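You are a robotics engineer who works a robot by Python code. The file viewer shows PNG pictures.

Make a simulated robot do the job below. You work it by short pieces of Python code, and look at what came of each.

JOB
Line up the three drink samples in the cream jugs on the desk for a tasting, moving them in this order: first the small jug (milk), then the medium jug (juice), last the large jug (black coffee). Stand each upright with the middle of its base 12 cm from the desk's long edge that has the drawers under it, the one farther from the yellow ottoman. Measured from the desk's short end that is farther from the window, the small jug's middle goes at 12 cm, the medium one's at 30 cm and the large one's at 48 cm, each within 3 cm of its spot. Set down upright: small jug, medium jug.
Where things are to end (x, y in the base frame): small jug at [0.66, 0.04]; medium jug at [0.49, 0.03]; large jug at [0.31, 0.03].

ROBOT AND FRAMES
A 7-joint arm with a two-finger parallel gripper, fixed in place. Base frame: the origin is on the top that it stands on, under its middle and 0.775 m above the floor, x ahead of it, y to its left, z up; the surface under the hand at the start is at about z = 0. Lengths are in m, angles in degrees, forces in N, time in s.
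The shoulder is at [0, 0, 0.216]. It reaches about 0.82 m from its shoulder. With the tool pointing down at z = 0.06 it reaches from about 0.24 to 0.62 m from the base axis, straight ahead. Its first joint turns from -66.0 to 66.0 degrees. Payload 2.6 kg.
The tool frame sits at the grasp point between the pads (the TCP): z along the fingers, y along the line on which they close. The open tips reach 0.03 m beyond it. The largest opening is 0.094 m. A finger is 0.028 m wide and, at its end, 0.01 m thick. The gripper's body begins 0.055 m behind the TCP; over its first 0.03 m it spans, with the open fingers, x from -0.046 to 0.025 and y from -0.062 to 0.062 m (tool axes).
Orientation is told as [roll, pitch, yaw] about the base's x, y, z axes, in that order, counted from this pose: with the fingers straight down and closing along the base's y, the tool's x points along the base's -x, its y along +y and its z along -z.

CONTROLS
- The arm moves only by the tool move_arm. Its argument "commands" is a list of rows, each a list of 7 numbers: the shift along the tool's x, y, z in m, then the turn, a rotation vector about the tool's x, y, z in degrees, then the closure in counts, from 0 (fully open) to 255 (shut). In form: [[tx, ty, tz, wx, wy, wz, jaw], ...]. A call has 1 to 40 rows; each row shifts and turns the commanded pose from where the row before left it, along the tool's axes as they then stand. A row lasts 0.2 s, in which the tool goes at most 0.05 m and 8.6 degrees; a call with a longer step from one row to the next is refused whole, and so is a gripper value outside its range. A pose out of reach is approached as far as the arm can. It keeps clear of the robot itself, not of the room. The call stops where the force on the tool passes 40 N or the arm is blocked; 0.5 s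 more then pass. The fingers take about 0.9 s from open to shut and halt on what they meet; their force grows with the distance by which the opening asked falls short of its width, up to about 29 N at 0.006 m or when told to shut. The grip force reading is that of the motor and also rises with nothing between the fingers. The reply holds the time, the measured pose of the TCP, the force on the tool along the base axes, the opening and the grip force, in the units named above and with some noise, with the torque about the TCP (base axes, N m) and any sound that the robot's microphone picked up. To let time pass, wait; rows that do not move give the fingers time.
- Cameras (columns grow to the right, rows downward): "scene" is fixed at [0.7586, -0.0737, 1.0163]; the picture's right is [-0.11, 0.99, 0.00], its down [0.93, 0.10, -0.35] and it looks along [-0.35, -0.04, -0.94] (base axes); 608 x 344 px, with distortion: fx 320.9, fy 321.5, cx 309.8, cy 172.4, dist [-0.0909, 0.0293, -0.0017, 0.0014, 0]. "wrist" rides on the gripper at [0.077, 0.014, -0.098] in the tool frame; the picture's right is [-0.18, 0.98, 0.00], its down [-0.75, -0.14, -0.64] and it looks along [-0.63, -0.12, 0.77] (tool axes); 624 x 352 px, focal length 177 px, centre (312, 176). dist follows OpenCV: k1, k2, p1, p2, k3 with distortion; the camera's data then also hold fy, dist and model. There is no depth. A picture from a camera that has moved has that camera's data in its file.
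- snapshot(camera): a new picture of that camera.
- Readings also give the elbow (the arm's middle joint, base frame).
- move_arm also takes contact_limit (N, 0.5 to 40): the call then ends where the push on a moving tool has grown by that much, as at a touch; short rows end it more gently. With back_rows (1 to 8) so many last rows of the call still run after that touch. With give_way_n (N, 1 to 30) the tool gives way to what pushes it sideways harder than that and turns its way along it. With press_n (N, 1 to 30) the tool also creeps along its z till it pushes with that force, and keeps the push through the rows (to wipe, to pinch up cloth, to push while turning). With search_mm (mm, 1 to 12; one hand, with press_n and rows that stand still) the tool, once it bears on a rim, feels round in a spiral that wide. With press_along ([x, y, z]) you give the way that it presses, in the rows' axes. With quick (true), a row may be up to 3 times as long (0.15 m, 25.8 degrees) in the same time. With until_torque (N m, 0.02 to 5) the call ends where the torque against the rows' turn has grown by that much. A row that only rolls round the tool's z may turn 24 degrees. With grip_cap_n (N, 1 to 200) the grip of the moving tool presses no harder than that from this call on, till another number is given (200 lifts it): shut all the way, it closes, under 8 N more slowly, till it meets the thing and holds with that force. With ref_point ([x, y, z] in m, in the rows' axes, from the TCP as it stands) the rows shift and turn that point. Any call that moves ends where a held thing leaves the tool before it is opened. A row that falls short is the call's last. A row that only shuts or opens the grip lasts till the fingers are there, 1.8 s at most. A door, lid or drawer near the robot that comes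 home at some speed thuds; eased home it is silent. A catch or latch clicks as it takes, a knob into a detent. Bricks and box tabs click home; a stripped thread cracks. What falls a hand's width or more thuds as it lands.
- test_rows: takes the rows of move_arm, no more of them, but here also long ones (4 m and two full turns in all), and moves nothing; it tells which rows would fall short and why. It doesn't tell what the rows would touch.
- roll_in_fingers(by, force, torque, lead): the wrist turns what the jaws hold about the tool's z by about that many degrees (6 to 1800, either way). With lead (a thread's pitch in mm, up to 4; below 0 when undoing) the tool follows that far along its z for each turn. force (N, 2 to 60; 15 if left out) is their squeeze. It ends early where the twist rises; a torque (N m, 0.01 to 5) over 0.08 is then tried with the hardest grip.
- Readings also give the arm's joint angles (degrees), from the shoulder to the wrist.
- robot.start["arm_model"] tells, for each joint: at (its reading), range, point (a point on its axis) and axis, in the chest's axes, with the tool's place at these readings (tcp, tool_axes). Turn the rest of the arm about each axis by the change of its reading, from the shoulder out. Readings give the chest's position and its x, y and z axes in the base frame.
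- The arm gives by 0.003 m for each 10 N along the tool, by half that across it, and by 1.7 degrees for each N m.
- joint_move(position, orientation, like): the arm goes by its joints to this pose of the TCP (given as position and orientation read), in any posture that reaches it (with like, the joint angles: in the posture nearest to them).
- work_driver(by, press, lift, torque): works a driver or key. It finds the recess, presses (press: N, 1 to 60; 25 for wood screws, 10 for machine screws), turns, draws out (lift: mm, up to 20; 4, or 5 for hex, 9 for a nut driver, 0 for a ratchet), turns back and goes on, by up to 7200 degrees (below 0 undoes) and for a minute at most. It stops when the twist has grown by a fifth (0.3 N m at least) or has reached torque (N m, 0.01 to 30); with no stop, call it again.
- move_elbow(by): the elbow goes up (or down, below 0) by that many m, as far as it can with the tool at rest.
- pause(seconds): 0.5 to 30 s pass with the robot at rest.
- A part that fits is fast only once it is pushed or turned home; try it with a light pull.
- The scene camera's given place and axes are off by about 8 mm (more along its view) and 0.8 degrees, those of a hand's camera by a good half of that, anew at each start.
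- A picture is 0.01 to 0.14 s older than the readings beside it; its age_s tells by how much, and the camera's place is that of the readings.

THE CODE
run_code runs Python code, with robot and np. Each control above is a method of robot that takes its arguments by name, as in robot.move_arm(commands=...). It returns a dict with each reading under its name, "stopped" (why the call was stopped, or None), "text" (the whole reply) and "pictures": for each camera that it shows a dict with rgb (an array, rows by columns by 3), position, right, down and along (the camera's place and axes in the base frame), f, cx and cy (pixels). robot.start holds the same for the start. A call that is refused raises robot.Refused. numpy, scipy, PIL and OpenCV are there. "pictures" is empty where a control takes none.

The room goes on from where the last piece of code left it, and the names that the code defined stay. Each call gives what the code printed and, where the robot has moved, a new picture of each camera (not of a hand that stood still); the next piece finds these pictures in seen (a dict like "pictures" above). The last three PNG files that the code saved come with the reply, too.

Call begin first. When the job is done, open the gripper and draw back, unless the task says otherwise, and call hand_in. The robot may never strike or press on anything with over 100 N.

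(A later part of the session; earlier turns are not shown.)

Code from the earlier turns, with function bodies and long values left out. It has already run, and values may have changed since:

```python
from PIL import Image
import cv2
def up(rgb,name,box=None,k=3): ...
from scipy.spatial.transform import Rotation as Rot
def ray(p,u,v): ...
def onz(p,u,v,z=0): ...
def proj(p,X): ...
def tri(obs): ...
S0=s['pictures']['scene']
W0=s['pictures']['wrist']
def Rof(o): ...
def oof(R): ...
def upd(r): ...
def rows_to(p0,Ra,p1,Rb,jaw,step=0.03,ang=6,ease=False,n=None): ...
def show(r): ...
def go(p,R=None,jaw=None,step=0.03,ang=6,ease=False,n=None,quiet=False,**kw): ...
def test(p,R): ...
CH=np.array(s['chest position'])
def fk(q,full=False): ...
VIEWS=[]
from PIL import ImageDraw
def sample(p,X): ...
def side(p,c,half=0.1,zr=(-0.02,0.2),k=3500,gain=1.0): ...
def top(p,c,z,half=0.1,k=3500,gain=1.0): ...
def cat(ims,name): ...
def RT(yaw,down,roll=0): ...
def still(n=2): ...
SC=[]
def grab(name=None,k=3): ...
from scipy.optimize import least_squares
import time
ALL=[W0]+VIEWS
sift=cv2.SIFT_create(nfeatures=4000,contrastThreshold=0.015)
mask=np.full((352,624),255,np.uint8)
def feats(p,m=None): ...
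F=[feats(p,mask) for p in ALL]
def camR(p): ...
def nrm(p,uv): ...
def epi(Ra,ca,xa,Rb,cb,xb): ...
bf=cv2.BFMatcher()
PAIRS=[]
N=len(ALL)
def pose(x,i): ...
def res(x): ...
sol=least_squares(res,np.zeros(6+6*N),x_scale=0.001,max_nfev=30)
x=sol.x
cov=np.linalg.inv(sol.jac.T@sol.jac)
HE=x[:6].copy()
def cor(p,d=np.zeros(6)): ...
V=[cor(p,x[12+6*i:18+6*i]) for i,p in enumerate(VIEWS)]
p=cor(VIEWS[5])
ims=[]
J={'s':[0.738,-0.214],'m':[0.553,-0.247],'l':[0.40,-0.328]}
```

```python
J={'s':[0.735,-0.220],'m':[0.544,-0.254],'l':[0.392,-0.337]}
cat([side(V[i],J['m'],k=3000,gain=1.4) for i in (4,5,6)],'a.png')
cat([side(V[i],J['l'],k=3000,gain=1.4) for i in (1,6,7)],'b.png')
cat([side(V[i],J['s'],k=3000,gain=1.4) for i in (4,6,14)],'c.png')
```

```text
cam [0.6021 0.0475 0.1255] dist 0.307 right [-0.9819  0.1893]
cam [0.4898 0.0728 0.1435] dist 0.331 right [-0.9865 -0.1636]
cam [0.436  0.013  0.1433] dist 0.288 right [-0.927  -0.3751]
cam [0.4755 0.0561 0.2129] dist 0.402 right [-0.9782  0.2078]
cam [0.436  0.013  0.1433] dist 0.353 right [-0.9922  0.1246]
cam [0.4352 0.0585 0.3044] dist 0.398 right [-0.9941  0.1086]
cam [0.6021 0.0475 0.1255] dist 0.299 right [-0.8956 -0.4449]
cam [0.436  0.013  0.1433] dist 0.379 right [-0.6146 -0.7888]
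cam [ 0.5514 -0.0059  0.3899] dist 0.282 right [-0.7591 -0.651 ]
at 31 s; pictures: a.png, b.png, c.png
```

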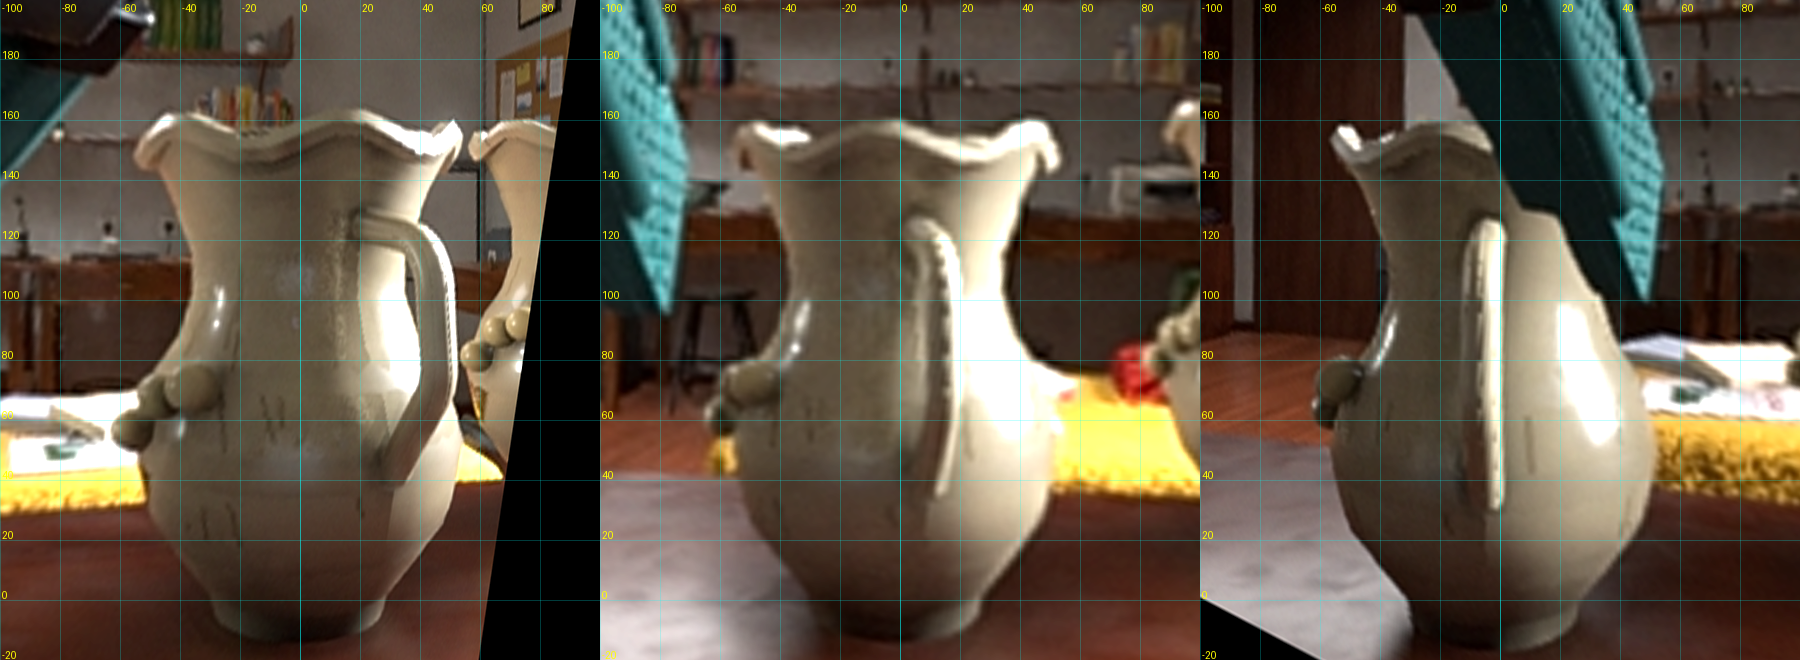

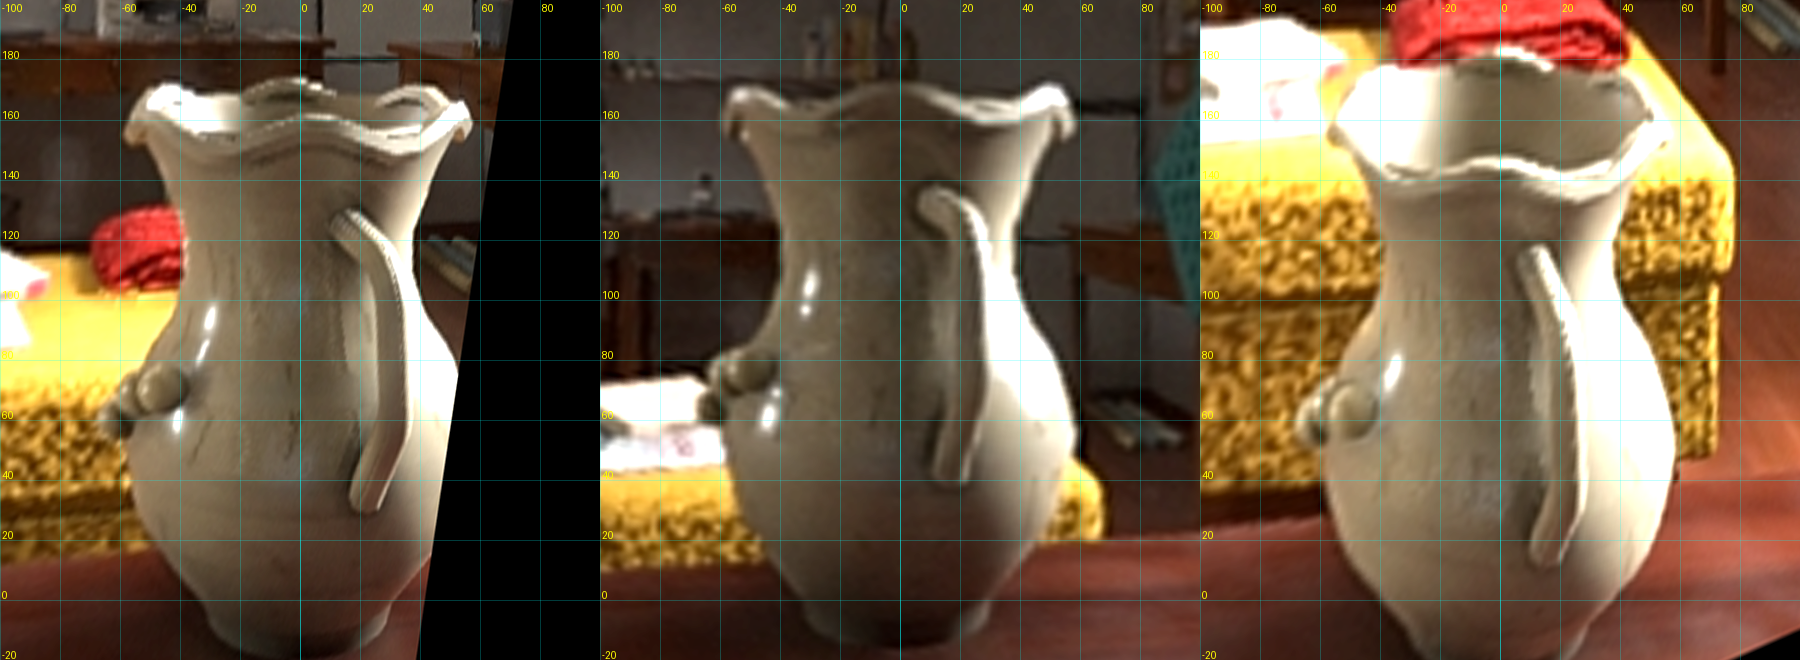

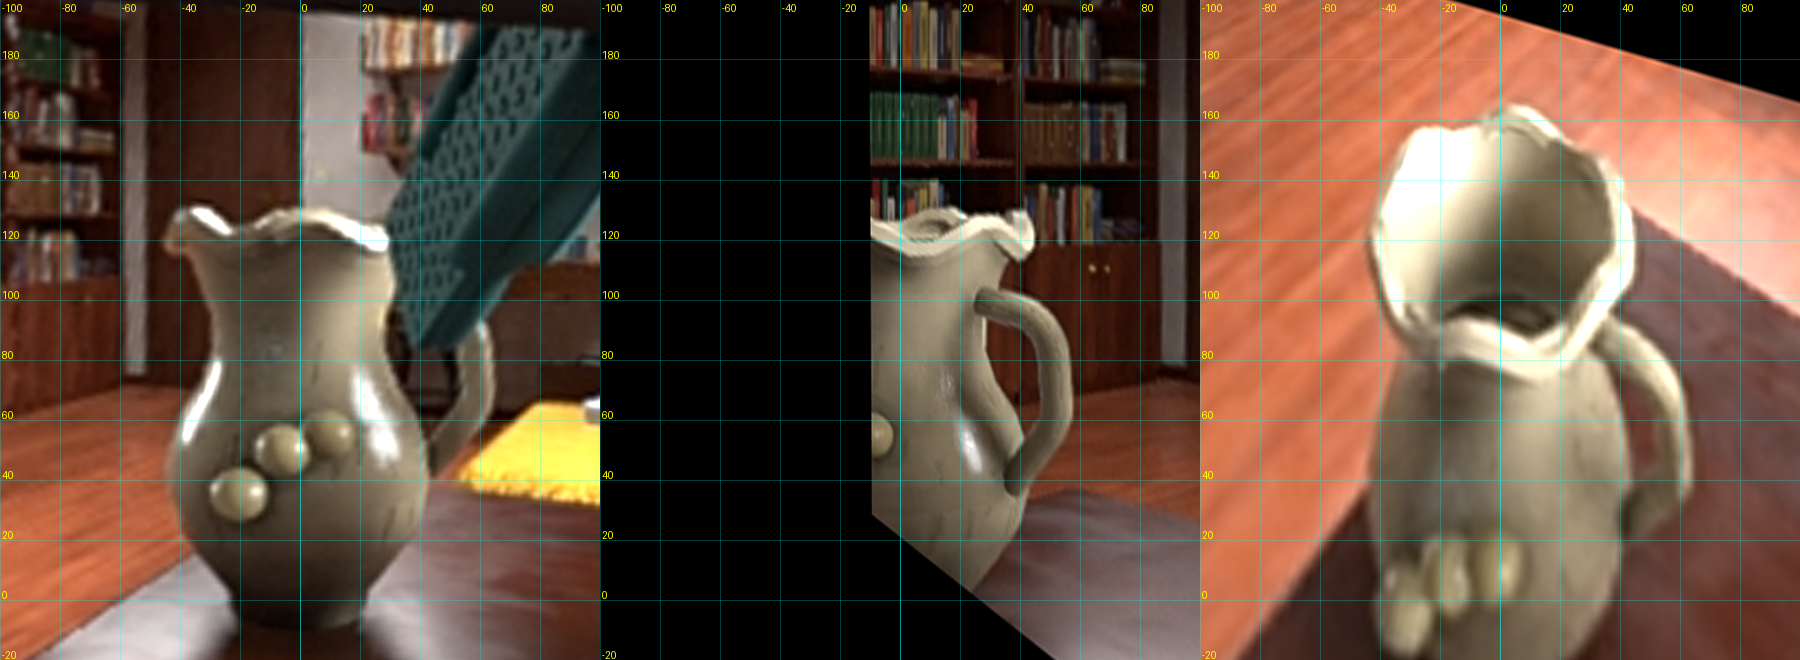

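```python
# profile of the small jug (r,z) in mm
PROF=np.array([(22,0),(22.5,5),(30,14),(38,26),(43,42),(40,55),(34,67),(30,77),(28,86),(28.5,95),(31,105),(35,113),(41,120),(44.5,122),(44.5,126),(41,130)])/1000
HAN=np.array([(28,100.5),(40,100),(49,97),(55.5,89),(58.5,78),(58.5,62),(52,51),(42,41)])/1000
JUG={'s':dict(c=[0.7355,-0.2195],sr=1.0,sz=1.0,h=195),'m':dict(c=[0.5455,-0.2515],sr=1.225,sz=1.22,h=110),'l':dict(c=[0.3935,-0.337],sr=1.35,sz=1.31,h=98)}
def dens(P,ds):
    L=np.r_[0,np.cumsum(np.linalg.norm(np.diff(P,axis=0),axis=1))];t=np.linspace(0,L[-1],int(L[-1]/ds)+2)
    return np.stack([np.interp(t,L,P[:,k]) for k in range(P.shape[1])],1)
def cloud(j,ds=0.003,parts=False):
    d=JUG[j] if isinstance(j,str) else j;P=dens(PROF*[d['sr'],d['sz']],ds);th=np.linspace(0,2*np.pi,90,endpoint=False)
    body=np.stack([np.outer(P[:,0],np.cos(th)),np.outer(P[:,0],np.sin(th)),np.outer(P[:,1],th*0+1)],-1).reshape(-1,3)
    H=dens(HAN*[d['sr'],d['sz']],ds);T=np.gradient(H,axis=0);T/=np.linalg.norm(T,axis=1)[:,None];Nn=np.c_[-T[:,1],T[:,0]]
    hp=[]
    for a in np.linspace(0,2*np.pi,10,endpoint=False):
        q=H+Nn*0.005*d['sr']*np.cos(a);hp.append(np.c_[q[:,0],np.full(len(q),0.0045*d['sr']*np.sin(a)),q[:,1]])
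    hp=np.vstack(hp)
    bl=[];U=Rot.random(60,random_state=0).apply([1,0,0])
    for ang,r,z in[(-64,.043,.062),(-81,.045,.057),(-100,.048,.047)]:
        bl.append(np.array([r*d['sr']*np.cos(np.radians(ang)),r*d['sr']*np.sin(np.radians(ang)),z*d['sz']])+U*0.0075*d['sr'])
    Rz=Rot.from_euler('z',d['h'],degrees=True);c=np.r_[d['c'],0]
    o=[Rz.apply(body)+c,Rz.apply(hp)+c,Rz.apply(np.vstack(bl))+c]
    return o if parts else np.vstack(o)
def overlay(p,j,k=6,gain=1.4,pad=14):
    b,h,l=cloud(j,parts=True);uv=proj(p,np.vstack([b,h,l]))
    x0,y0=np.floor(uv.min(0))-pad;x1,y1=np.ceil(uv.max(0))+pad
    k=min(600/(x1-x0),700/(y1-y0))
    im=Image.fromarray(np.clip(np.asarray(p['rgb'])*gain,0,255).astype(np.uint8)).crop((x0,y0,x1,y1)).resize((int((x1-x0)*k),int((y1-y0)*k)),Image.BICUBIC)
    A=np.array(im)
    for P,col,rad in((cloud(j,0.001,True)[0],(0,255,0),None),(h,(255,0,0),1),(l,(0,128,255),1)):
        u=((proj(p,P)-[x0,y0])*k).astype(np.int32)
        if rad is None:
            m=np.zeros(A.shape[:2],np.uint8)
            for ring in u.reshape(-1,90,2): cv2.fillPoly(m,[ring],255)
            cs,_=cv2.findContours(m,cv2.RETR_EXTERNAL,cv2.CHAIN_APPROX_NONE);cv2.drawContours(A,cs,-1,col,1)
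        else:
            for q in u: cv2.circle(A,tuple(map(int,q)),rad,col,-1)
    return Image.fromarray(A)
cat([overlay(V[i],'s') for i in(4,10,14)],'a.png')
cat([overlay(V[i],'m') for i in(4,6,12)],'b.png')
cat([overlay(V[i],'l') for i in(1,14,13)],'c.png')
```

```text
at 31 s; pictures: a.png, b.png, c.png
```

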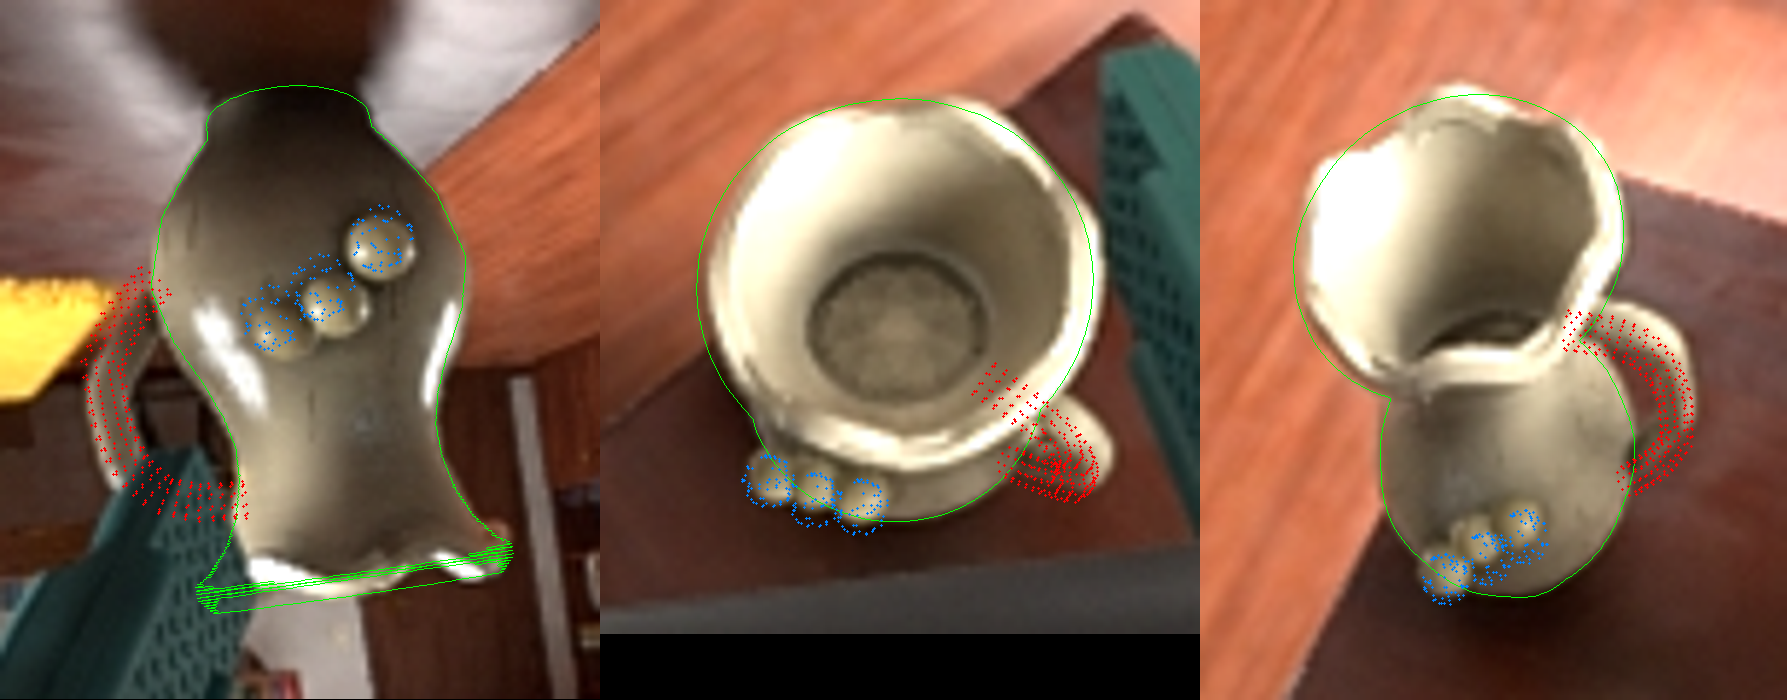

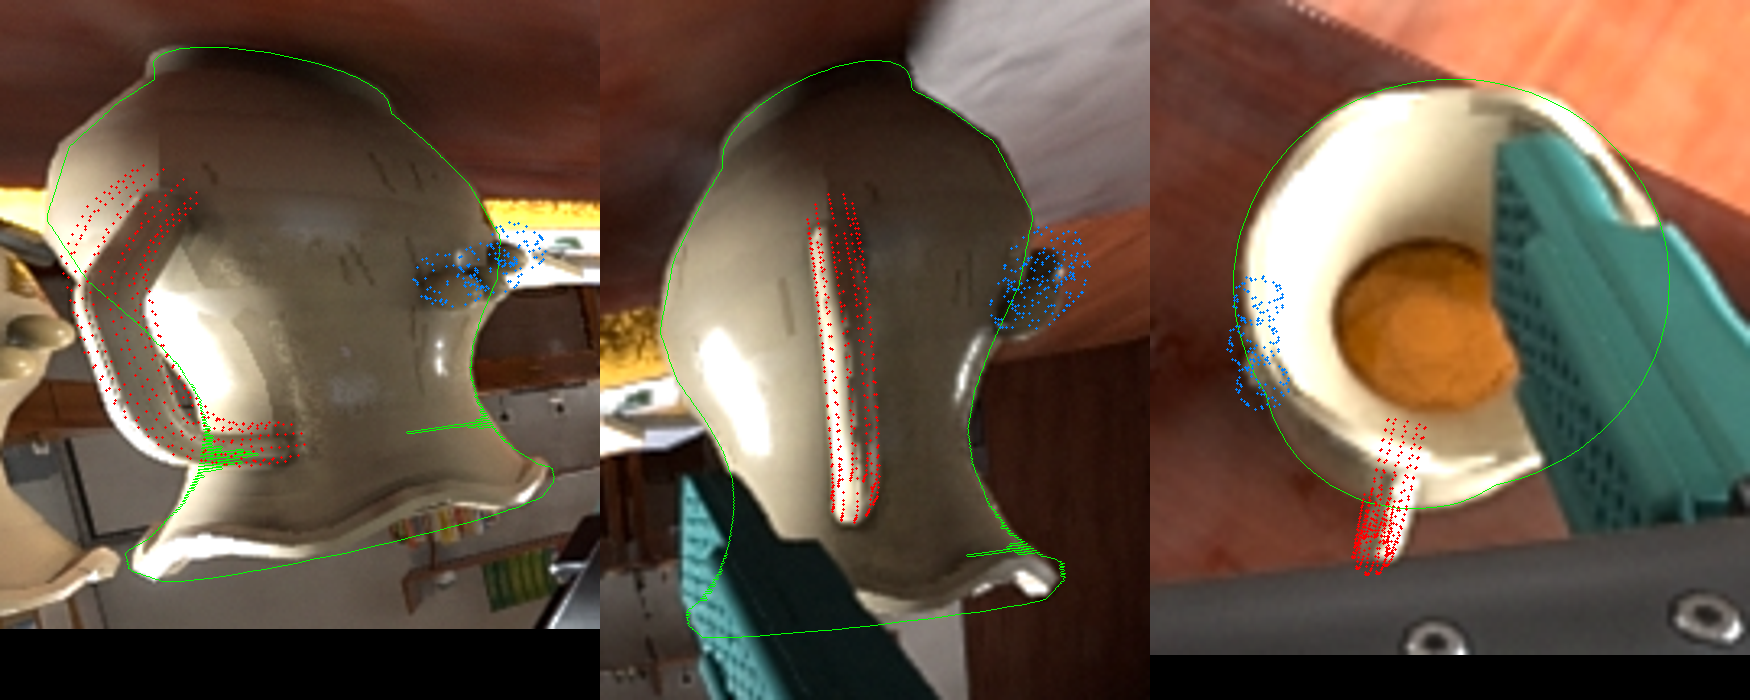

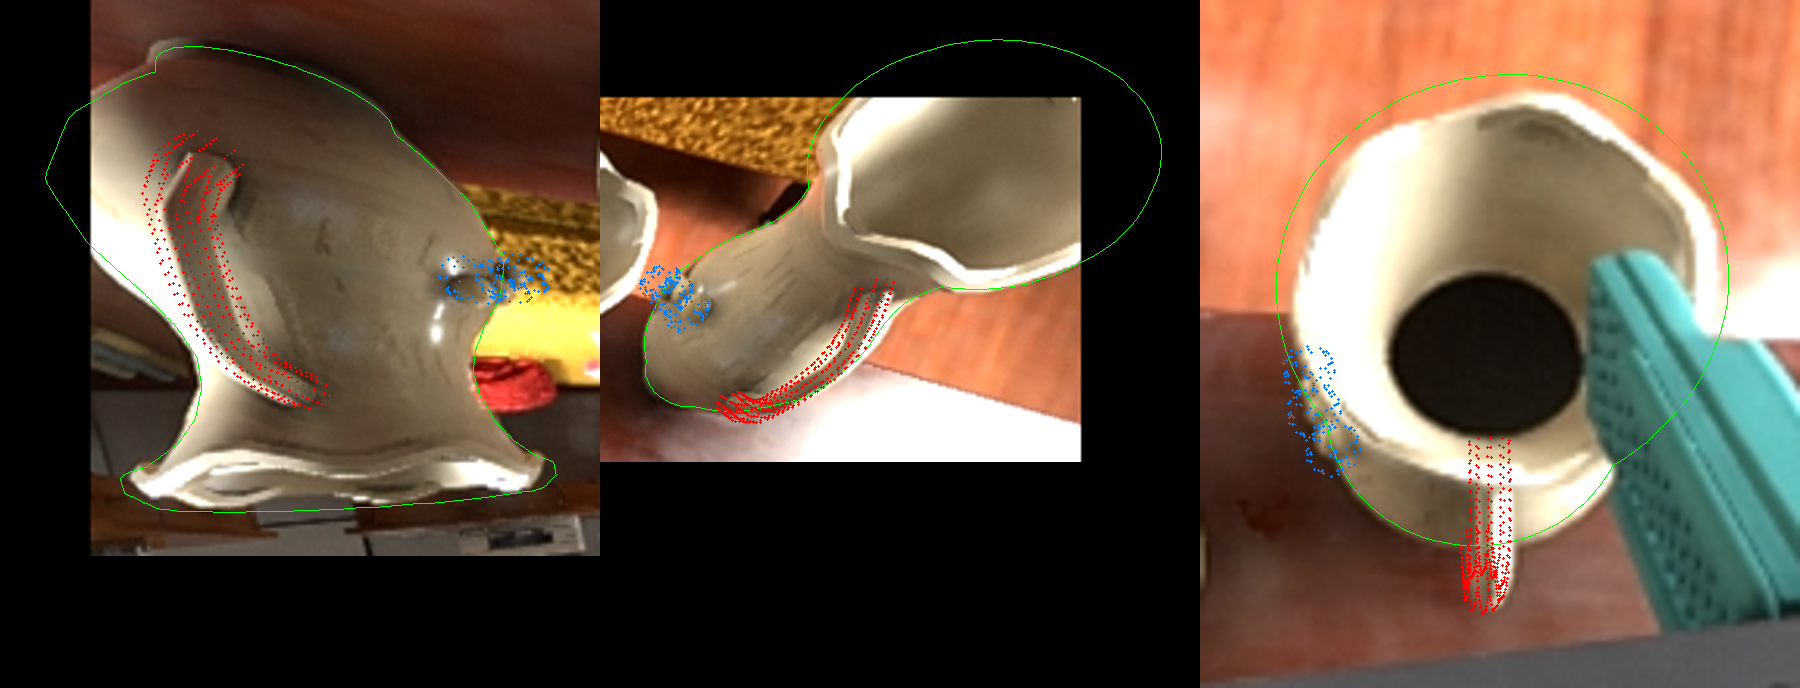

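```python
JUG['s'].update(c=[0.7355,-0.2203],h=198);JUG['m'].update(c=[0.545,-0.2518],h=111);JUG['l'].update(sr=1.33,h=98.5)
CL={j:cloud(j,parts=True) for j in JUG}
def sbox(P,lo,hi):
    lo=np.array(lo);hi=np.array(hi);d=np.maximum(lo-P,P-hi)
    return np.linalg.norm(np.maximum(d,0),axis=1)+np.minimum(d.max(1),0)
def scyl(P,r,z0,z1):
    d=np.c_[np.hypot(P[:,0],P[:,1])-r,np.maximum(z0-P[:,2],P[:,2]-z1)]
    return np.linalg.norm(np.maximum(d,0),axis=1)+np.minimum(d.max(1),0)
def clear(p,R,P,w=0.094):
    Q=(P-p)@R;A=Q.copy();A[:,1]=abs(A[:,1]);h=w/2
    return dict(fing=min(sbox(A,[-.014,h,-.055],[.014,h+.011,.03]).min(),sbox(A,[-.0165,h+.003,-.06],[.0165,h+.018,.008]).min()),
      body=sbox(Q,[-.025,-.062,-.105],[.025,.062,-.055]).min(),
      motor=sbox(Q,[-.048,-.025,-.11],[-.02,.025,-.055]).min(),
      wrist=min(scyl(Q,.038,-.14,-.10).min(),scyl(Q,.036,-.17,-.10).min(),(np.linalg.norm(Q-[0,0,-.2],axis=1)-.05).min()),
      cam=sbox(Q,[.03,-.005,-.135],[.105,.04,-.09]).min())
def fm(d): return ' '.join('%s %.1f'%(k,v*1000) for k,v in d.items())
def gpose(j,yaw,al,dl,z0,roll=180):
    R=RT(yaw,al,roll);return np.r_[JUG[j]['c'],z0]-R[:,2]*dl,R
def closew(p,R,P):
    Q=(P-p)@R;m=(abs(Q[:,0])<.014)&(Q[:,2]<.03)&(Q[:,2]>-.055)
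    if not m.any(): return 0,0
    return Q[m,1].min().round(4),Q[m,1].max().round(4)
M=np.vstack(CL['m']);Sm=np.vstack(CL['s'])
for yaw in(-4,-8,-12,-16):
  for al in(25,30,35,40):
    p,R=gpose('s',yaw,al,0.012,0.089)
    W=p-R[:,2]*0.2
    print(yaw,al,'reach %.3f'%np.linalg.norm(W-CH),'| own',fm({k:v for k,v in clear(p,R,Sm).items() if k in('body','motor')}),'neck',*closew(p,R,CL['s'][0]),'han',*closew(p,R,CL['s'][1]),'ball',*closew(p,R,CL['s'][2]),'| med',fm(clear(p,R,M)))
```

```text
-4 25 reach 0.584 | own body 11.3 motor 15.8 neck -0.0318 0.0318 han 0.0065 0.0233 ball 0 0 | med fing 69.2 body 29.4 motor 20.7 wrist -29.3 cam 26.2
-4 30 reach 0.591 | own body 10.3 motor 18.0 neck -0.0324 0.0324 han 0.0065 0.0224 ball 0 0 | med fing 73.8 body 28.6 motor 26.1 wrist -17.2 cam 39.3
-4 35 reach 0.600 | own body 9.6 motor 20.2 neck -0.0377 0.0377 han 0.0065 0.0201 ball 0 0 | med fing 72.8 body 26.9 motor 23.9 wrist -4.8 cam 52.3
-4 40 reach 0.611 | own body 9.2 motor 20.5 neck -0.0407 0.0407 han 0.0065 0.019 ball 0 0 | med fing 72.9 body 28.3 motor 21.0 wrist 6.2 cam 65.3
-8 25 reach 0.580 | own body 11.3 motor 17.2 neck -0.0318 0.0318 han 0.0084 0.0264 ball 0 0 | med fing 65.4 body 26.2 motor 20.2 wrist -28.4 cam 25.3
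-8 30 reach 0.588 | own body 10.3 motor 19.3 neck -0.0324 0.0324 han 0.0084 0.0254 ball 0 0 | med fing 70.5 body 25.5 motor 27.1 wrist -12.8 cam 38.3
-8 35 reach 0.597 | own body 9.6 motor 21.5 neck -0.0377 0.0377 han 0.0084 0.024 ball 0 0 | med fing 69.4 body 23.8 motor 25.0 wrist -0.2 cam 51.2
-8 40 reach 0.608 | own body 9.2 motor 20.5 neck -0.0407 0.0407 han 0.0084 0.0216 ball 0 0 | med fing 69.4 body 24.7 motor 22.1 wrist 9.8 cam 64.0
-12 25 reach 0.578 | own body 11.3 motor 19.0 neck -0.0318 0.0318 han 0.0103 0.03 ball 0 0 | med fing 62.2 body 22.5 motor 20.5 wrist -20.8 cam 25.6
-12 30 reach 0.586 | own body 10.3 motor 20.8 neck -0.0324 0.0324 han 0.0103 0.0283 ball 0 0 | med fing 66.8 body 22.1 motor 29.2 wrist -8.3 cam 38.2
-12 35 reach 0.596 | own body 9.6 motor 22.9 neck -0.0377 0.0377 han 0.0103 0.0267 ball 0 0 | med fing 65.6 body 20.6 motor 27.3 wrist 4.7 cam 50.8
-12 40 reach 0.607 | own body 9.2 motor 20.5 neck -0.0407 0.0407 han 0.0103 0.0253 ball 0 0 | med fing 65.4 body 20.8 motor 24.6 wrist 14.0 cam 63.3
-16 25 reach 0.578 | own body 11.3 motor 21.5 neck -0.0318 0.0318 han 0.0121 0.0335 ball 0 0 | med fing 59.5 body 20.1 motor 22.1 wrist -10.9 cam 27.1
-16 30 reach 0.585 | own body 10.3 motor 23.0 neck -0.0324 0.0324 han 0.0121 0.0324 ball 0 0 | med fing 63.3 body 19.8 motor 31.5 wrist -0.8 cam 39.1
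-16 35 reach 0.595 | own body 9.6 motor 24.5 neck -0.0377 0.0377 han 0.0121 0.0304 ball 0 0 | med fing 62.2 body 18.4 motor 30.8 wrist 10.5 cam 51.2
-16 40 reach 0.606 | own body 9.2 motor 20.5 neck -0.0407 0.0407 han 0.0121 0.0277 ball 0 0 | med fing 61.8 body 18.2 motor 28.3 wrist 19.1 cam 63.3
at 31 s; pictures: none, as the robot has not moved
```

```python
def scor(p,y):
    q=dict(p);R=camR(p);Rn=R@Rot.from_rotvec(y[:3]).as_matrix();q['position']=p['position']+y[3:6];q['right'],q['down'],q['along']=Rn.T;return q
P3=[[0.7355,-0.2203,0.125],[0.545,-0.2518,0.152],[0.3935,-0.337,0.163]]
P2=[[190+381/6,100+1022/6],[190+372/6,100+587/6],[190+262/6,100+268/6]]
y=least_squares(lambda y:np.r_[(proj(scor(S0,y),np.array(P3))-P2).ravel()/0.4,y[:3]/0.014,y[3:]/0.008],np.zeros(6)).x
print(y)
for it in range(2):
  A3=list(P3);A2=list(P2)
  for q in SC:
    hsv=cv2.cvtColor(np.asarray(q['rgb']).astype(np.uint8),cv2.COLOR_RGB2HSV)
    m=((hsv[...,0]>65)&(hsv[...,0]<95)&(hsv[...,1]>60)&(hsv[...,2]>35)).astype(np.uint8)
    n,lab,st,cen=cv2.connectedComponentsWithStats(m)
    if abs(q['tR'][2,1])>0.3: continue
    for sy in(-1,1):
        X=q['tp']+q['tR']@[0,sy*0.0545,-0.014]
        u=proj(scor(S0,y),X)[0];d=np.linalg.norm(cen+0.5-u,axis=1);d[st[:,4]<60]=99;i=d.argmin()
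        if d[i]<6:A3.append(X);A2.append(cen[i]+0.5)
  w=np.r_[[.3]*3,[1.0]*(len(A3)-3)][:,None]
  y=least_squares(lambda y:np.r_[((proj(scor(S0,y),np.array(A3))-A2)/w).ravel(),y[:3]/0.014,y[3:]/0.008],y).x
  print(len(A3),y,np.std(proj(scor(S0,y),np.array(A3))-A2,0))
YS=y;S1=scor(S0,YS)
print(onz(S1,626/3,863/3),onz(S1,1147/3,899/3),onz(S1,1143/3,300/3))
def drawtool(q,k=7):
    c=scor(q,YS);u0=proj(c,q['tp']+q['tR']@[0,0,-.11])[0];x0,y0=np.floor(u0-[62,55])
    im=Image.fromarray(np.clip(np.asarray(q['rgb'])*1.5,0,255).astype(np.uint8)).crop((x0,y0,x0+124,y0+110)).resize((124*k,110*k),Image.BICUBIC);dr=ImageDraw.Draw(im)
    def L(P,col): u=(proj(c,np.array(P)@q['tR'].T+q['tp'])-[x0,y0])*k;dr.line([tuple(a) for a in u],fill=col)
    def B(lo,hi,col):
        import itertools
        C=np.array(list(itertools.product(*zip(lo,hi))))
        for a in range(8):
            for b in range(a):
                if (C[a]!=C[b]).sum()==1:L([C[a],C[b]],col)
    B([-.014,.047,-.055],[.014,.058,.03],'yellow');B([-.014,-.058,-.055],[.014,-.047,.03],'yellow')
    B([-.025,-.062,-.105],[.025,.062,-.055],'red');B([-.048,-.025,-.11],[-.02,.025,-.055],'magenta')
    t=np.linspace(0,2*np.pi,40)
    for r,z in((.034,-.108),(.034,-.137),(.028,-.15),(.028,-.17),(.04,-.2)):L(np.c_[r*np.cos(t),r*np.sin(t),t*0+z],'cyan')
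    return im
cat([drawtool(SC[5]),drawtool(SC[6])],'a.png')
cat([drawtool(SC[7]),drawtool(SC[8])],'b.png')
```

```text
[-0.0066 -0.0004 -0.0173  0.0073  0.0054  0.001 ]
25 [-0.0256 -0.022  -0.0081 -0.0107  0.0273  0.01  ] [1.1834 1.0552]
25 [-0.0256 -0.022  -0.0081 -0.0107  0.0273  0.01  ] [1.1834 1.0552]
[ 0.8056 -0.3728  0.    ] [ 0.7737  0.1584 -0.    ] [0.0859 0.1187 0.    ]
at 31 s; pictures: a.png, b.png
```

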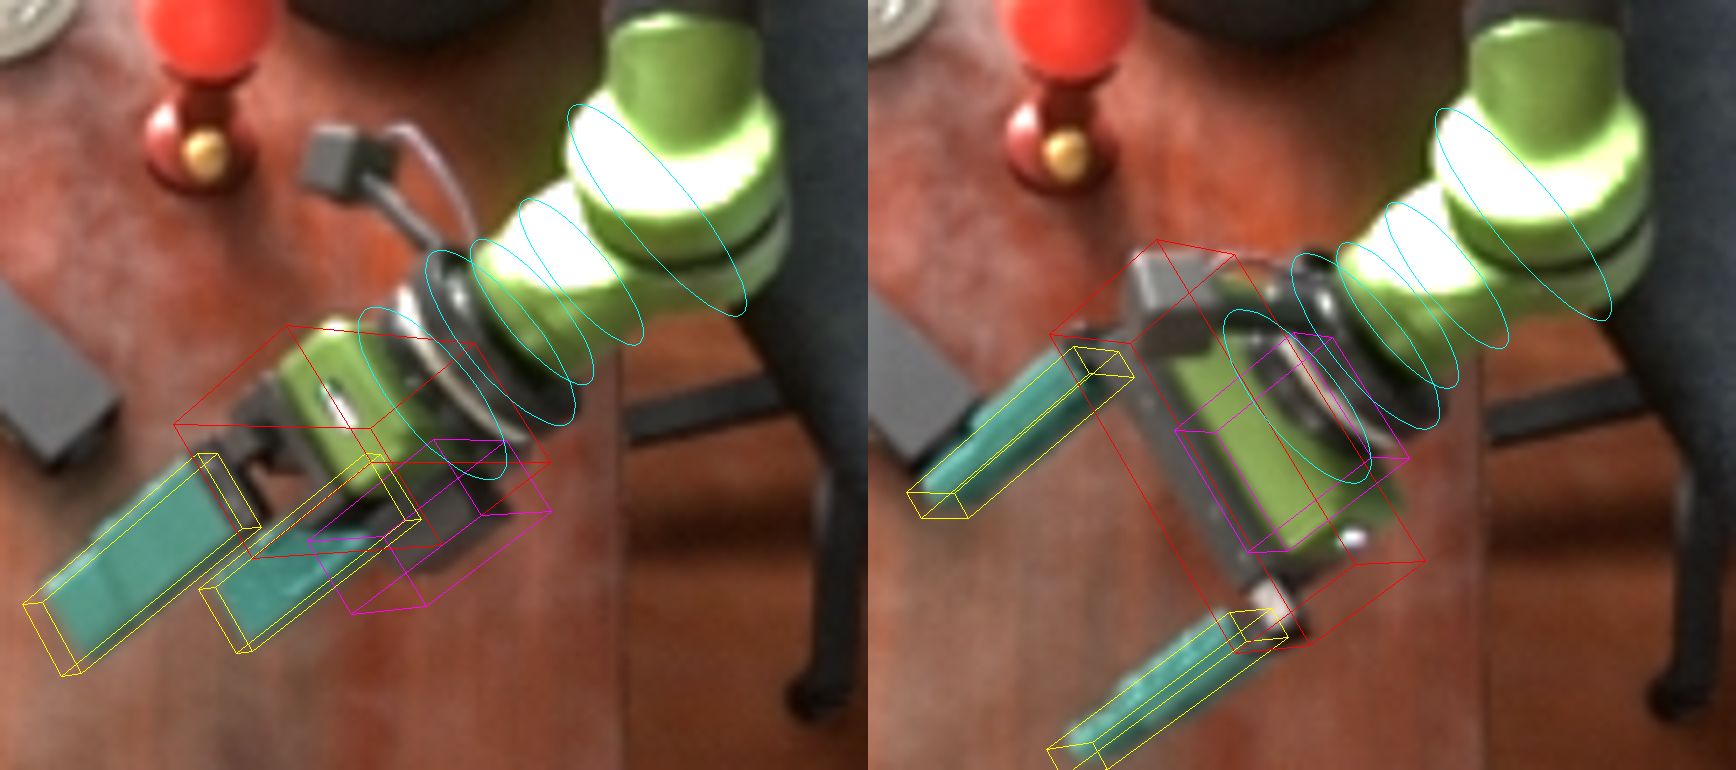

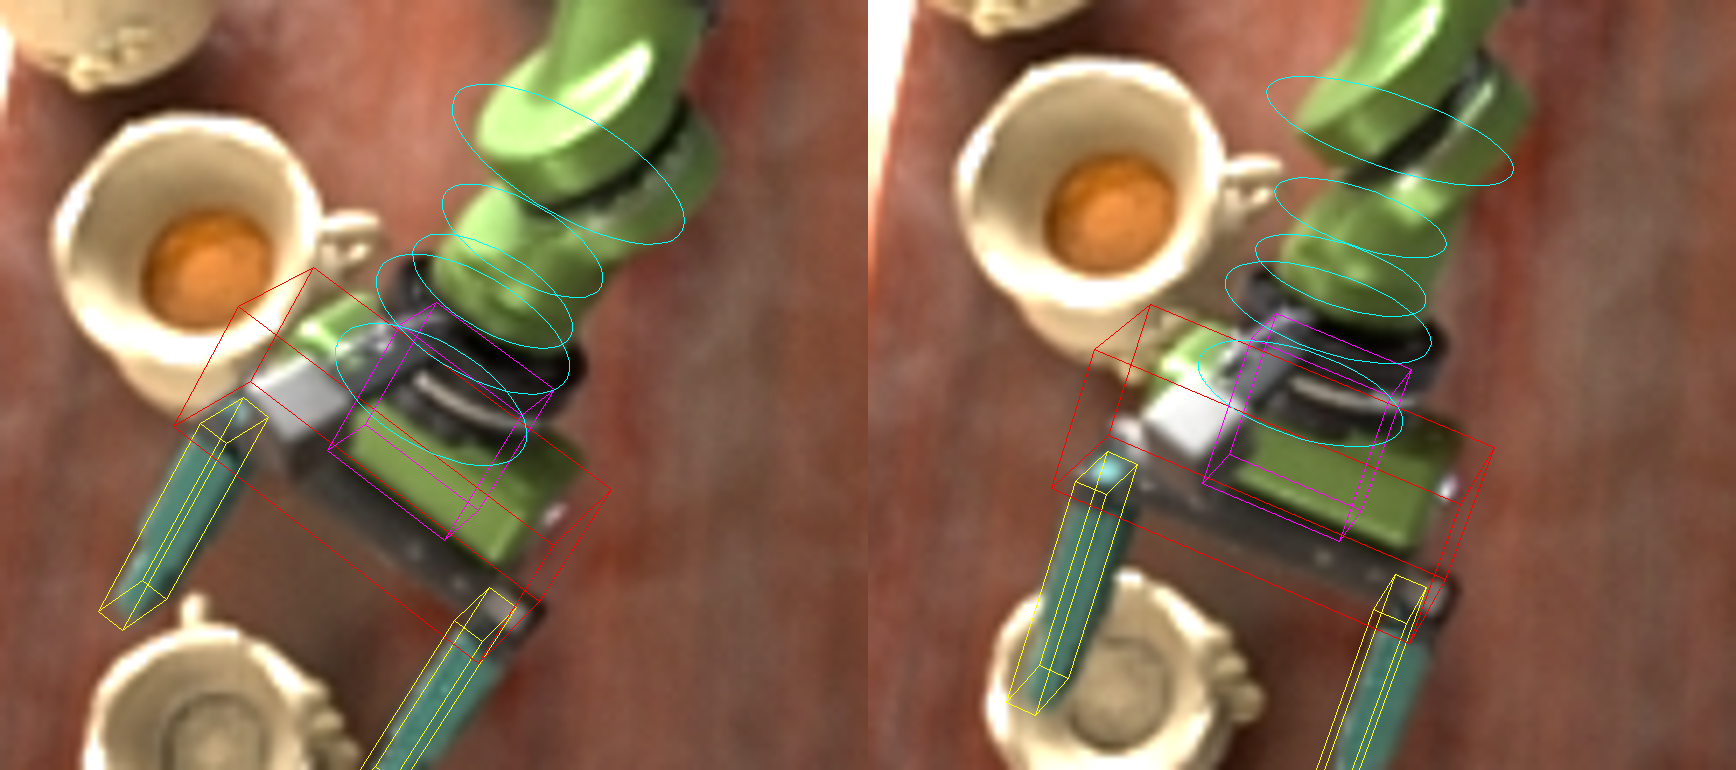

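```python
def clear(p,R,P,w=0.094):
    Q=(P-p)@R;A=Q.copy();A[:,1]=abs(A[:,1]);h=w/2
    return dict(fing=min(sbox(A,[-.014,h,-.055],[.014,h+.011,.03]).min(),sbox(A,[-.0165,h+.003,-.06],[.0165,h+.018,.008]).min()),
      body=min(sbox(Q,[-.025,-.062,-.085],[.025,.062,-.055]).min(),sbox(Q,[-.025,-.052,-.11],[.025,.052,-.06]).min()),
      motor=sbox(Q,[-.048,-.025,-.11],[-.02,.025,-.055]).min(),
      wrist=min(scyl(Q,.035,-.143,-.10).min(),scyl(Q,.030,-.18,-.10).min(),(np.linalg.norm(Q-[0,0,-.2],axis=1)-.044).min()),
      cam=sbox(Q,[.03,-.005,-.135],[.105,.04,-.09]).min())
for yaw in(-12,-15,-18):
  for al in(30,33,36):
   for z0 in(0.082,0.087):
    p,R=gpose('s',yaw,al,0.007,z0)
    W=p-R[:,2]*0.2
    print(yaw,al,z0,'reach %.3f'%np.linalg.norm(W-CH),'| own',fm({k:v for k,v in clear(p,R,Sm).items() if k in('body',)}),'neck',closew(p,R,CL['s'][0])[1],'han',closew(p,R,CL['s'][1])[1],'ball',*closew(p,R,CL['s'][2]),'| med',fm({k:v for k,v in clear(p,R,M).items() if k in('body','motor','wrist')}))
p,R=gpose('s',-15,32,0.007,0.086)
f=np.array([np.cos(np.radians(-15)),np.sin(np.radians(-15)),0])
print('rows: up, cols: back; own/medium clearance mm')
for u in(0,.01,.02,.03,.04,.05,.06,.07,.08):
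    print(u,' | '.join('%5.1f %5.1f'%(1000*min(clear(p-f*b+[0,0,u],R,Sm).values()),1000*min(clear(p-f*b+[0,0,u],R,M).values())) for b in(0,.01,.02,.03,.04,.05)))
```

```text
-12 30 0.082 reach 0.591 | own body 1.8 neck 0.0359 han 0.0305 ball 0 0 | med body 27.1 motor 24.3 wrist -10.3
-12 30 0.087 reach 0.591 | own body 4.3 neck 0.0334 han 0.0295 ball 0 0 | med body 24.6 motor 28.5 wrist -6.2
-12 33 0.082 reach 0.596 | own body 1.1 neck 0.0367 han 0.0295 ball 0 0 | med body 26.6 motor 30.1 wrist -2.4
-12 33 0.087 reach 0.596 | own body 3.8 neck 0.0335 han 0.0283 ball 0 0 | med body 23.9 motor 33.4 wrist 2.0
-12 36 0.082 reach 0.602 | own body 0.4 neck 0.0367 han 0.0295 ball 0 0 | med body 25.7 motor 34.8 wrist 5.8
-12 36 0.087 reach 0.602 | own body 3.3 neck 0.036 han 0.0275 ball 0 0 | med body 22.8 motor 32.2 wrist 9.2
-15 30 0.082 reach 0.590 | own body 1.8 neck 0.0356 han 0.0338 ball 0 0 | med body 26.2 motor 26.3 wrist -4.0
-15 30 0.087 reach 0.590 | own body 4.3 neck 0.033 han 0.0317 ball 0 0 | med body 23.9 motor 30.1 wrist -0.5
-15 33 0.082 reach 0.595 | own body 1.1 neck 0.0362 han 0.0327 ball 0 0 | med body 25.8 motor 31.5 wrist 2.7
-15 33 0.087 reach 0.595 | own body 3.8 neck 0.0336 han 0.0303 ball 0 0 | med body 23.2 motor 35.3 wrist 6.7
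-15 36 0.082 reach 0.601 | own body 0.4 neck 0.0369 han 0.0317 ball 0 0 | med body 25.0 motor 36.6 wrist 10.2
-15 36 0.087 reach 0.601 | own body 3.3 neck 0.0355 han 0.0303 ball 0 0 | med body 22.2 motor 34.4 wrist 13.3
-18 30 0.082 reach 0.590 | own body 1.8 neck 0.0358 han 0.036 ball 0 0 | med body 26.0 motor 28.1 wrist 3.1
-18 30 0.087 reach 0.590 | own body 4.3 neck 0.0332 han 0.0338 ball 0 0 | med body 23.8 motor 31.5 wrist 6.4
-18 33 0.082 reach 0.595 | own body 1.0 neck 0.0363 han 0.0349 ball 0 0 | med body 25.7 motor 33.2 wrist 8.9
-18 33 0.087 reach 0.595 | own body 3.8 neck 0.0338 han 0.0338 ball 0 0 | med body 23.2 motor 37.0 wrist 12.5
-18 36 0.082 reach 0.601 | own body 0.3 neck 0.037 han 0.0338 ball 0 0 | med body 24.9 motor 38.3 wrist 15.4
-18 36 0.087 reach 0.601 | own body 3.3 neck 0.0351 han 0.0323 ball 0 0 | med body 22.3 motor 37.2 wrist 17.8
rows: up, cols: back; own/medium clearance mm
0   3.4   3.4 |   9.5   2.8 |  10.0  -1.3 |   8.3  -4.6 |   7.3  -7.0 |   9.2  -9.0
0.01   4.6  10.4 |   7.5   5.6 |  11.1   2.2 |  12.3  -2.5 |  11.4  -8.0 |  10.8 -11.9
0.02   2.5  15.2 |   3.4   6.5 |   5.7  -0.3 |   8.9  -5.7 |  12.6  -9.9 |  11.9 -14.0
0.03   2.5  15.4 |   2.5   6.7 |   2.7   0.4 |   4.2  -3.7 |   6.9  -7.6 |  10.3 -10.7
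0.04   2.5  19.7 |   2.5  13.0 |   2.5   7.4 |   2.7   2.6 |   4.3  -2.7 |   7.9  -7.5
0.05   2.5  21.1 |   2.5  14.7 |   2.5   9.6 |   3.4   5.7 |   6.2   2.8 |  10.5  -1.4
0.06   2.9  24.6 |   2.5  19.5 |   2.8  15.3 |   5.0  11.3 |   8.7   7.6 |  13.7   4.3
0.07   7.0  30.9 |   5.9  26.2 |   6.3  21.9 |   8.4  17.7 |  12.1  13.6 |  17.2   9.7
0.08  14.1  37.9 |  13.4  33.3 |  13.7  28.8 |  15.1  24.4 |  18.1  20.2 |  22.5  16.1
at 31 s; pictures: none, as the robot has not moved
```

```python
from scipy.optimize import minimize
def ppose(j,v,z0,dl,roll=180):
    yaw,al,b,u,l=v
    p,R=gpose(j,yaw,al,dl,z0,roll);f=np.array([np.cos(np.radians(yaw)),np.sin(np.radians(yaw)),0]);lf=np.array([-f[1],f[0],0])
    return p-f*b+lf*l+[0,0,u],R
S2=cloud('s',0.005)[::2];M2=cloud('m',0.005)[::2];M2=M2[M2[:,2]>0.09];S2=S2[S2[:,2]>0.045]
fin=np.array([-18,33,0,0,0.]);sc=np.array([1,1,1e-3,1e-3,1e-3])
def path(z,n=4):
    W=np.vstack([[-32,33,.06,.09,0],z.reshape(-1,5)*sc,fin]);o=[]
    for a,b in zip(W[:-1],W[1:]):
        o+=[a+(b-a)*t for t in np.arange(n)/n]
    return W,o+[fin]
def cost(z):
    W,o=path(z);c=0
    for v in o:
        p,R=ppose('s',v,0.0865,0.008)
        a=clear(p,R,S2);m=clear(p,R,M2)
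        c+=np.exp(-a['fing']/0.004)+0.3*np.exp(-a['body']/0.004)+np.exp(-a['motor']/0.004)+3*sum(np.exp(-k/0.005) for k in m.values())+np.exp((np.linalg.norm(p-R[:,2]*.2-CH)-0.615)/0.003)
    return c+1e-4*((np.diff(W,axis=0)/sc)**2).sum()
z0_=np.array([[-30,33,55,35,0],[-26,33,30,12,-3],[-22,33,10,3,-2]],float).ravel()
t=time.time();rs=minimize(cost,z0_,method='L-BFGS-B',options=dict(maxiter=30,eps=0.05));print(time.time()-t,rs.fun)
WS,o=path(rs.x);print(WS)
for v in o:
    p,R=ppose('s',v,0.0865,0.008);a=clear(p,R,Sm);m=clear(p,R,M)
    print(v,p,'%.3f'%np.linalg.norm(p-R[:,2]*.2-CH),'own f %.1f b %.1f'%(a['fing']*1e3,a['body']*1e3),'med %.1f'%(1e3*min(m.values())))
```

```text
50.31378698348999 4.308286087877192
[[-32.      33.       0.06     0.09     0.    ]
 [-44.384   32.4186   0.0581   0.0535   0.0032]
 [-33.0729  26.4916   0.0203   0.0102  -0.0077]
 [-26.9199  32.4349   0.005    0.0033  -0.0023]
 [-18.      33.       0.       0.       0.    ]]
[-32.    33.     0.06   0.09   0.  ] [ 0.6789 -0.1849  0.1809] 0.551 own f 35.4 b 104.1 med 36.1
[-35.096   32.8547   0.0595   0.0809   0.0008] [ 0.6818 -0.1816  0.1717] 0.555 own f 28.9 b 98.4 med 32.9
[-38.192   32.7093   0.059    0.0717   0.0016] [ 0.6848 -0.1784  0.1626] 0.561 own f 23.5 b 93.0 med 32.1
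[-41.288   32.564    0.0585   0.0626   0.0024] [ 0.688  -0.1754  0.1534] 0.567 own f 18.9 b 87.6 med 34.5
[-44.384   32.4186   0.0581   0.0535   0.0032] [ 0.6914 -0.1727  0.1442] 0.575 own f 14.5 b 82.3 med 39.6
[-41.5562  30.9369   0.0486   0.0426   0.0004] [ 0.6943 -0.1832  0.1332] 0.571 own f 8.2 b 68.5 med 31.2
[-38.7284  29.4551   0.0392   0.0318  -0.0023] [ 0.6981 -0.1932  0.1222] 0.569 own f 1.6 b 54.9 med 25.0
[-35.9007  27.9733   0.0298   0.021   -0.005 ] [ 0.7027 -0.2028  0.1112] 0.569 own f 3.9 b 41.6 med 19.5
[-33.0729  26.4916   0.0203   0.0102  -0.0077] [ 0.7082 -0.2118  0.1002] 0.571 own f 6.4 b 28.6 med 18.1
[-31.5346  27.9774   0.0165   0.0085  -0.0064] [ 0.7121 -0.2134  0.0987] 0.576 own f 6.4 b 24.0 med 18.0
[-29.9964  29.4632   0.0127   0.0067  -0.005 ] [ 0.716  -0.2148  0.0972] 0.580 own f 6.2 b 19.5 med 18.4
[-28.4582  30.9491   0.0089   0.005   -0.0037] [ 0.7199 -0.216   0.0956] 0.586 own f 6.5 b 15.0 med 19.5
[-26.9199  32.4349   0.005    0.0033  -0.0023] [ 0.7239 -0.217   0.0941] 0.591 own f 7.0 b 10.6 med 21.3
[-24.6899  32.5762   0.0038   0.0025  -0.0017] [ 0.7252 -0.2175  0.0933] 0.592 own f 7.8 b 9.1 med 20.8
[-22.46    32.7175   0.0025   0.0017  -0.0012] [ 0.7265 -0.2178  0.0925] 0.592 own f 8.1 b 7.6 med 20.0
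[-20.23    32.8587   0.0013   0.0008  -0.0006] [ 0.7278 -0.2181  0.0917] 0.593 own f 8.5 b 6.1 med 16.7
[-18.  33.   0.   0.   0.] [ 0.7291 -0.2182  0.0909] 0.594 own f 8.9 b 4.5 med 12.5
at 31 s; pictures: none, as the robot has not moved
```

```python
def evalp(W,n=5,pr=True):
    W=np.array(W,float);o=[]
    for a,b in zip(W[:-1],W[1:]): o+=[a+(b-a)*t for t in np.arange(n)/n]
    for v in o+[W[-1]]:
        p,R=ppose('s',v,0.0865,0.008);m=clear(p,R,M)
        print(v,p,'%.3f'%np.linalg.norm(p-R[:,2]*.2-CH),'fing body %.1f han %.1f ball %.1f'%tuple(clear(p,R,c)['fing']*1e3 for c in CL['s']),'palm %.1f'%(clear(p,R,Sm)['body']*1e3),'med %.1f'%(1e3*min(m.values())),min(m,key=m.get))
WS=[[-40,33,.065,.09,0],[-40,30,.062,.03,0.0],[-34,30,.042,.02,-.005],[-30,30,.02,.008,-.005],[-26,32,.005,.003,-.002],[-18,33,0,0,0]]
evalp(WS,4)
```

```text
[-40.     33.      0.065   0.09    0.   ] [ 0.6806 -0.1742  0.1809] 0.562 fing body 38.1 han 58.1 ball 93.7 palm 108.1 med 39.7 fing
[-40.      32.25     0.0643   0.075    0.    ] [ 0.6811 -0.1747  0.1658] 0.559 fing body 29.3 han 44.7 ball 79.6 palm 99.0 med 32.9 fing
[-40.      31.5      0.0635   0.06     0.    ] [ 0.6816 -0.1751  0.1507] 0.557 fing body 22.5 han 32.7 ball 65.9 palm 90.3 med 28.5 fing
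[-40.      30.75     0.0628   0.045    0.    ] [ 0.6822 -0.1755  0.1356] 0.555 fing body 16.6 han 23.0 ball 52.5 palm 81.8 med 27.1 fing
[-40.     30.      0.062   0.03    0.   ] [ 0.6827 -0.176   0.1205] 0.555 fing body 15.5 han 14.8 ball 40.1 palm 73.7 med 27.2 fing
[-38.5     30.       0.057    0.0275  -0.0013] [ 0.6847 -0.1815  0.118 ] 0.555 fing body 13.0 han 8.7 ball 36.2 palm 68.1 med 24.0 fing
[-37.      30.       0.052    0.025   -0.0025] [ 0.6869 -0.1868  0.1155] 0.555 fing body 11.8 han 3.4 ball 32.9 palm 62.6 med 20.8 body
[-35.5     30.       0.047    0.0225  -0.0037] [ 0.6894 -0.192   0.113 ] 0.557 fing body 10.8 han 1.0 ball 30.1 palm 57.0 med 16.4 body
[-34.     30.      0.042   0.02   -0.005] [ 0.6921 -0.1971  0.1105] 0.558 fing body 9.8 han 2.8 ball 28.3 palm 51.4 med 13.1 body
[-33.      30.       0.0365   0.017   -0.005 ] [ 0.6964 -0.2008  0.1075] 0.562 fing body 9.7 han 3.4 ball 27.7 palm 45.1 med 13.6 body
[-32.     30.      0.031   0.014  -0.005] [ 0.7007 -0.2044  0.1045] 0.566 fing body 9.4 han 4.2 ball 27.1 palm 38.9 med 15.0 body
[-31.      30.       0.0255   0.011   -0.005 ] [ 0.7051 -0.2079  0.1015] 0.570 fing body 9.4 han 5.0 ball 25.7 palm 32.6 med 15.4 body
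[-30.     30.      0.02    0.008  -0.005] [ 0.7097 -0.2112  0.0985] 0.574 fing body 9.2 han 5.8 ball 25.4 palm 26.3 med 15.6 body
[-29.      30.5      0.0163   0.0067  -0.0043] [ 0.7132 -0.2128  0.0973] 0.578 fing body 8.9 han 6.0 ball 25.8 palm 22.4 med 16.2 body
[-28.      31.       0.0125   0.0055  -0.0035] [ 0.7168 -0.2143  0.0961] 0.582 fing body 8.6 han 6.2 ball 26.2 palm 18.4 med 17.4 body
[-27.      31.5      0.0088   0.0043  -0.0027] [ 0.7204 -0.2157  0.0949] 0.586 fing body 8.3 han 6.7 ball 26.4 palm 14.4 med 18.9 body
[-26.     32.      0.005   0.003  -0.002] [ 0.724  -0.2169  0.0937] 0.590 fing body 8.0 han 7.3 ball 26.4 palm 10.5 med 20.9 body
[-24.      32.25     0.0037   0.0023  -0.0015] [ 0.7253 -0.2174  0.093 ] 0.591 fing body 8.2 han 8.4 ball 25.6 palm 9.0 med 20.7 body
[-22.      32.5      0.0025   0.0015  -0.001 ] [ 0.7266 -0.2178  0.0923] 0.592 fing body 8.4 han 9.6 ball 24.8 palm 7.5 med 19.0 wrist
[-20.      32.75     0.0013   0.0007  -0.0005] [ 0.7278 -0.218   0.0916] 0.593 fing body 8.7 han 10.7 ball 24.1 palm 6.0 med 16.3 wrist
[-18.  33.   0.   0.   0.] [ 0.7291 -0.2182  0.0909] 0.594 fing body 8.9 han 12.0 ball 23.3 palm 4.5 med 12.5 wrist
at 31 s; pictures: none, as the robot has not moved
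```

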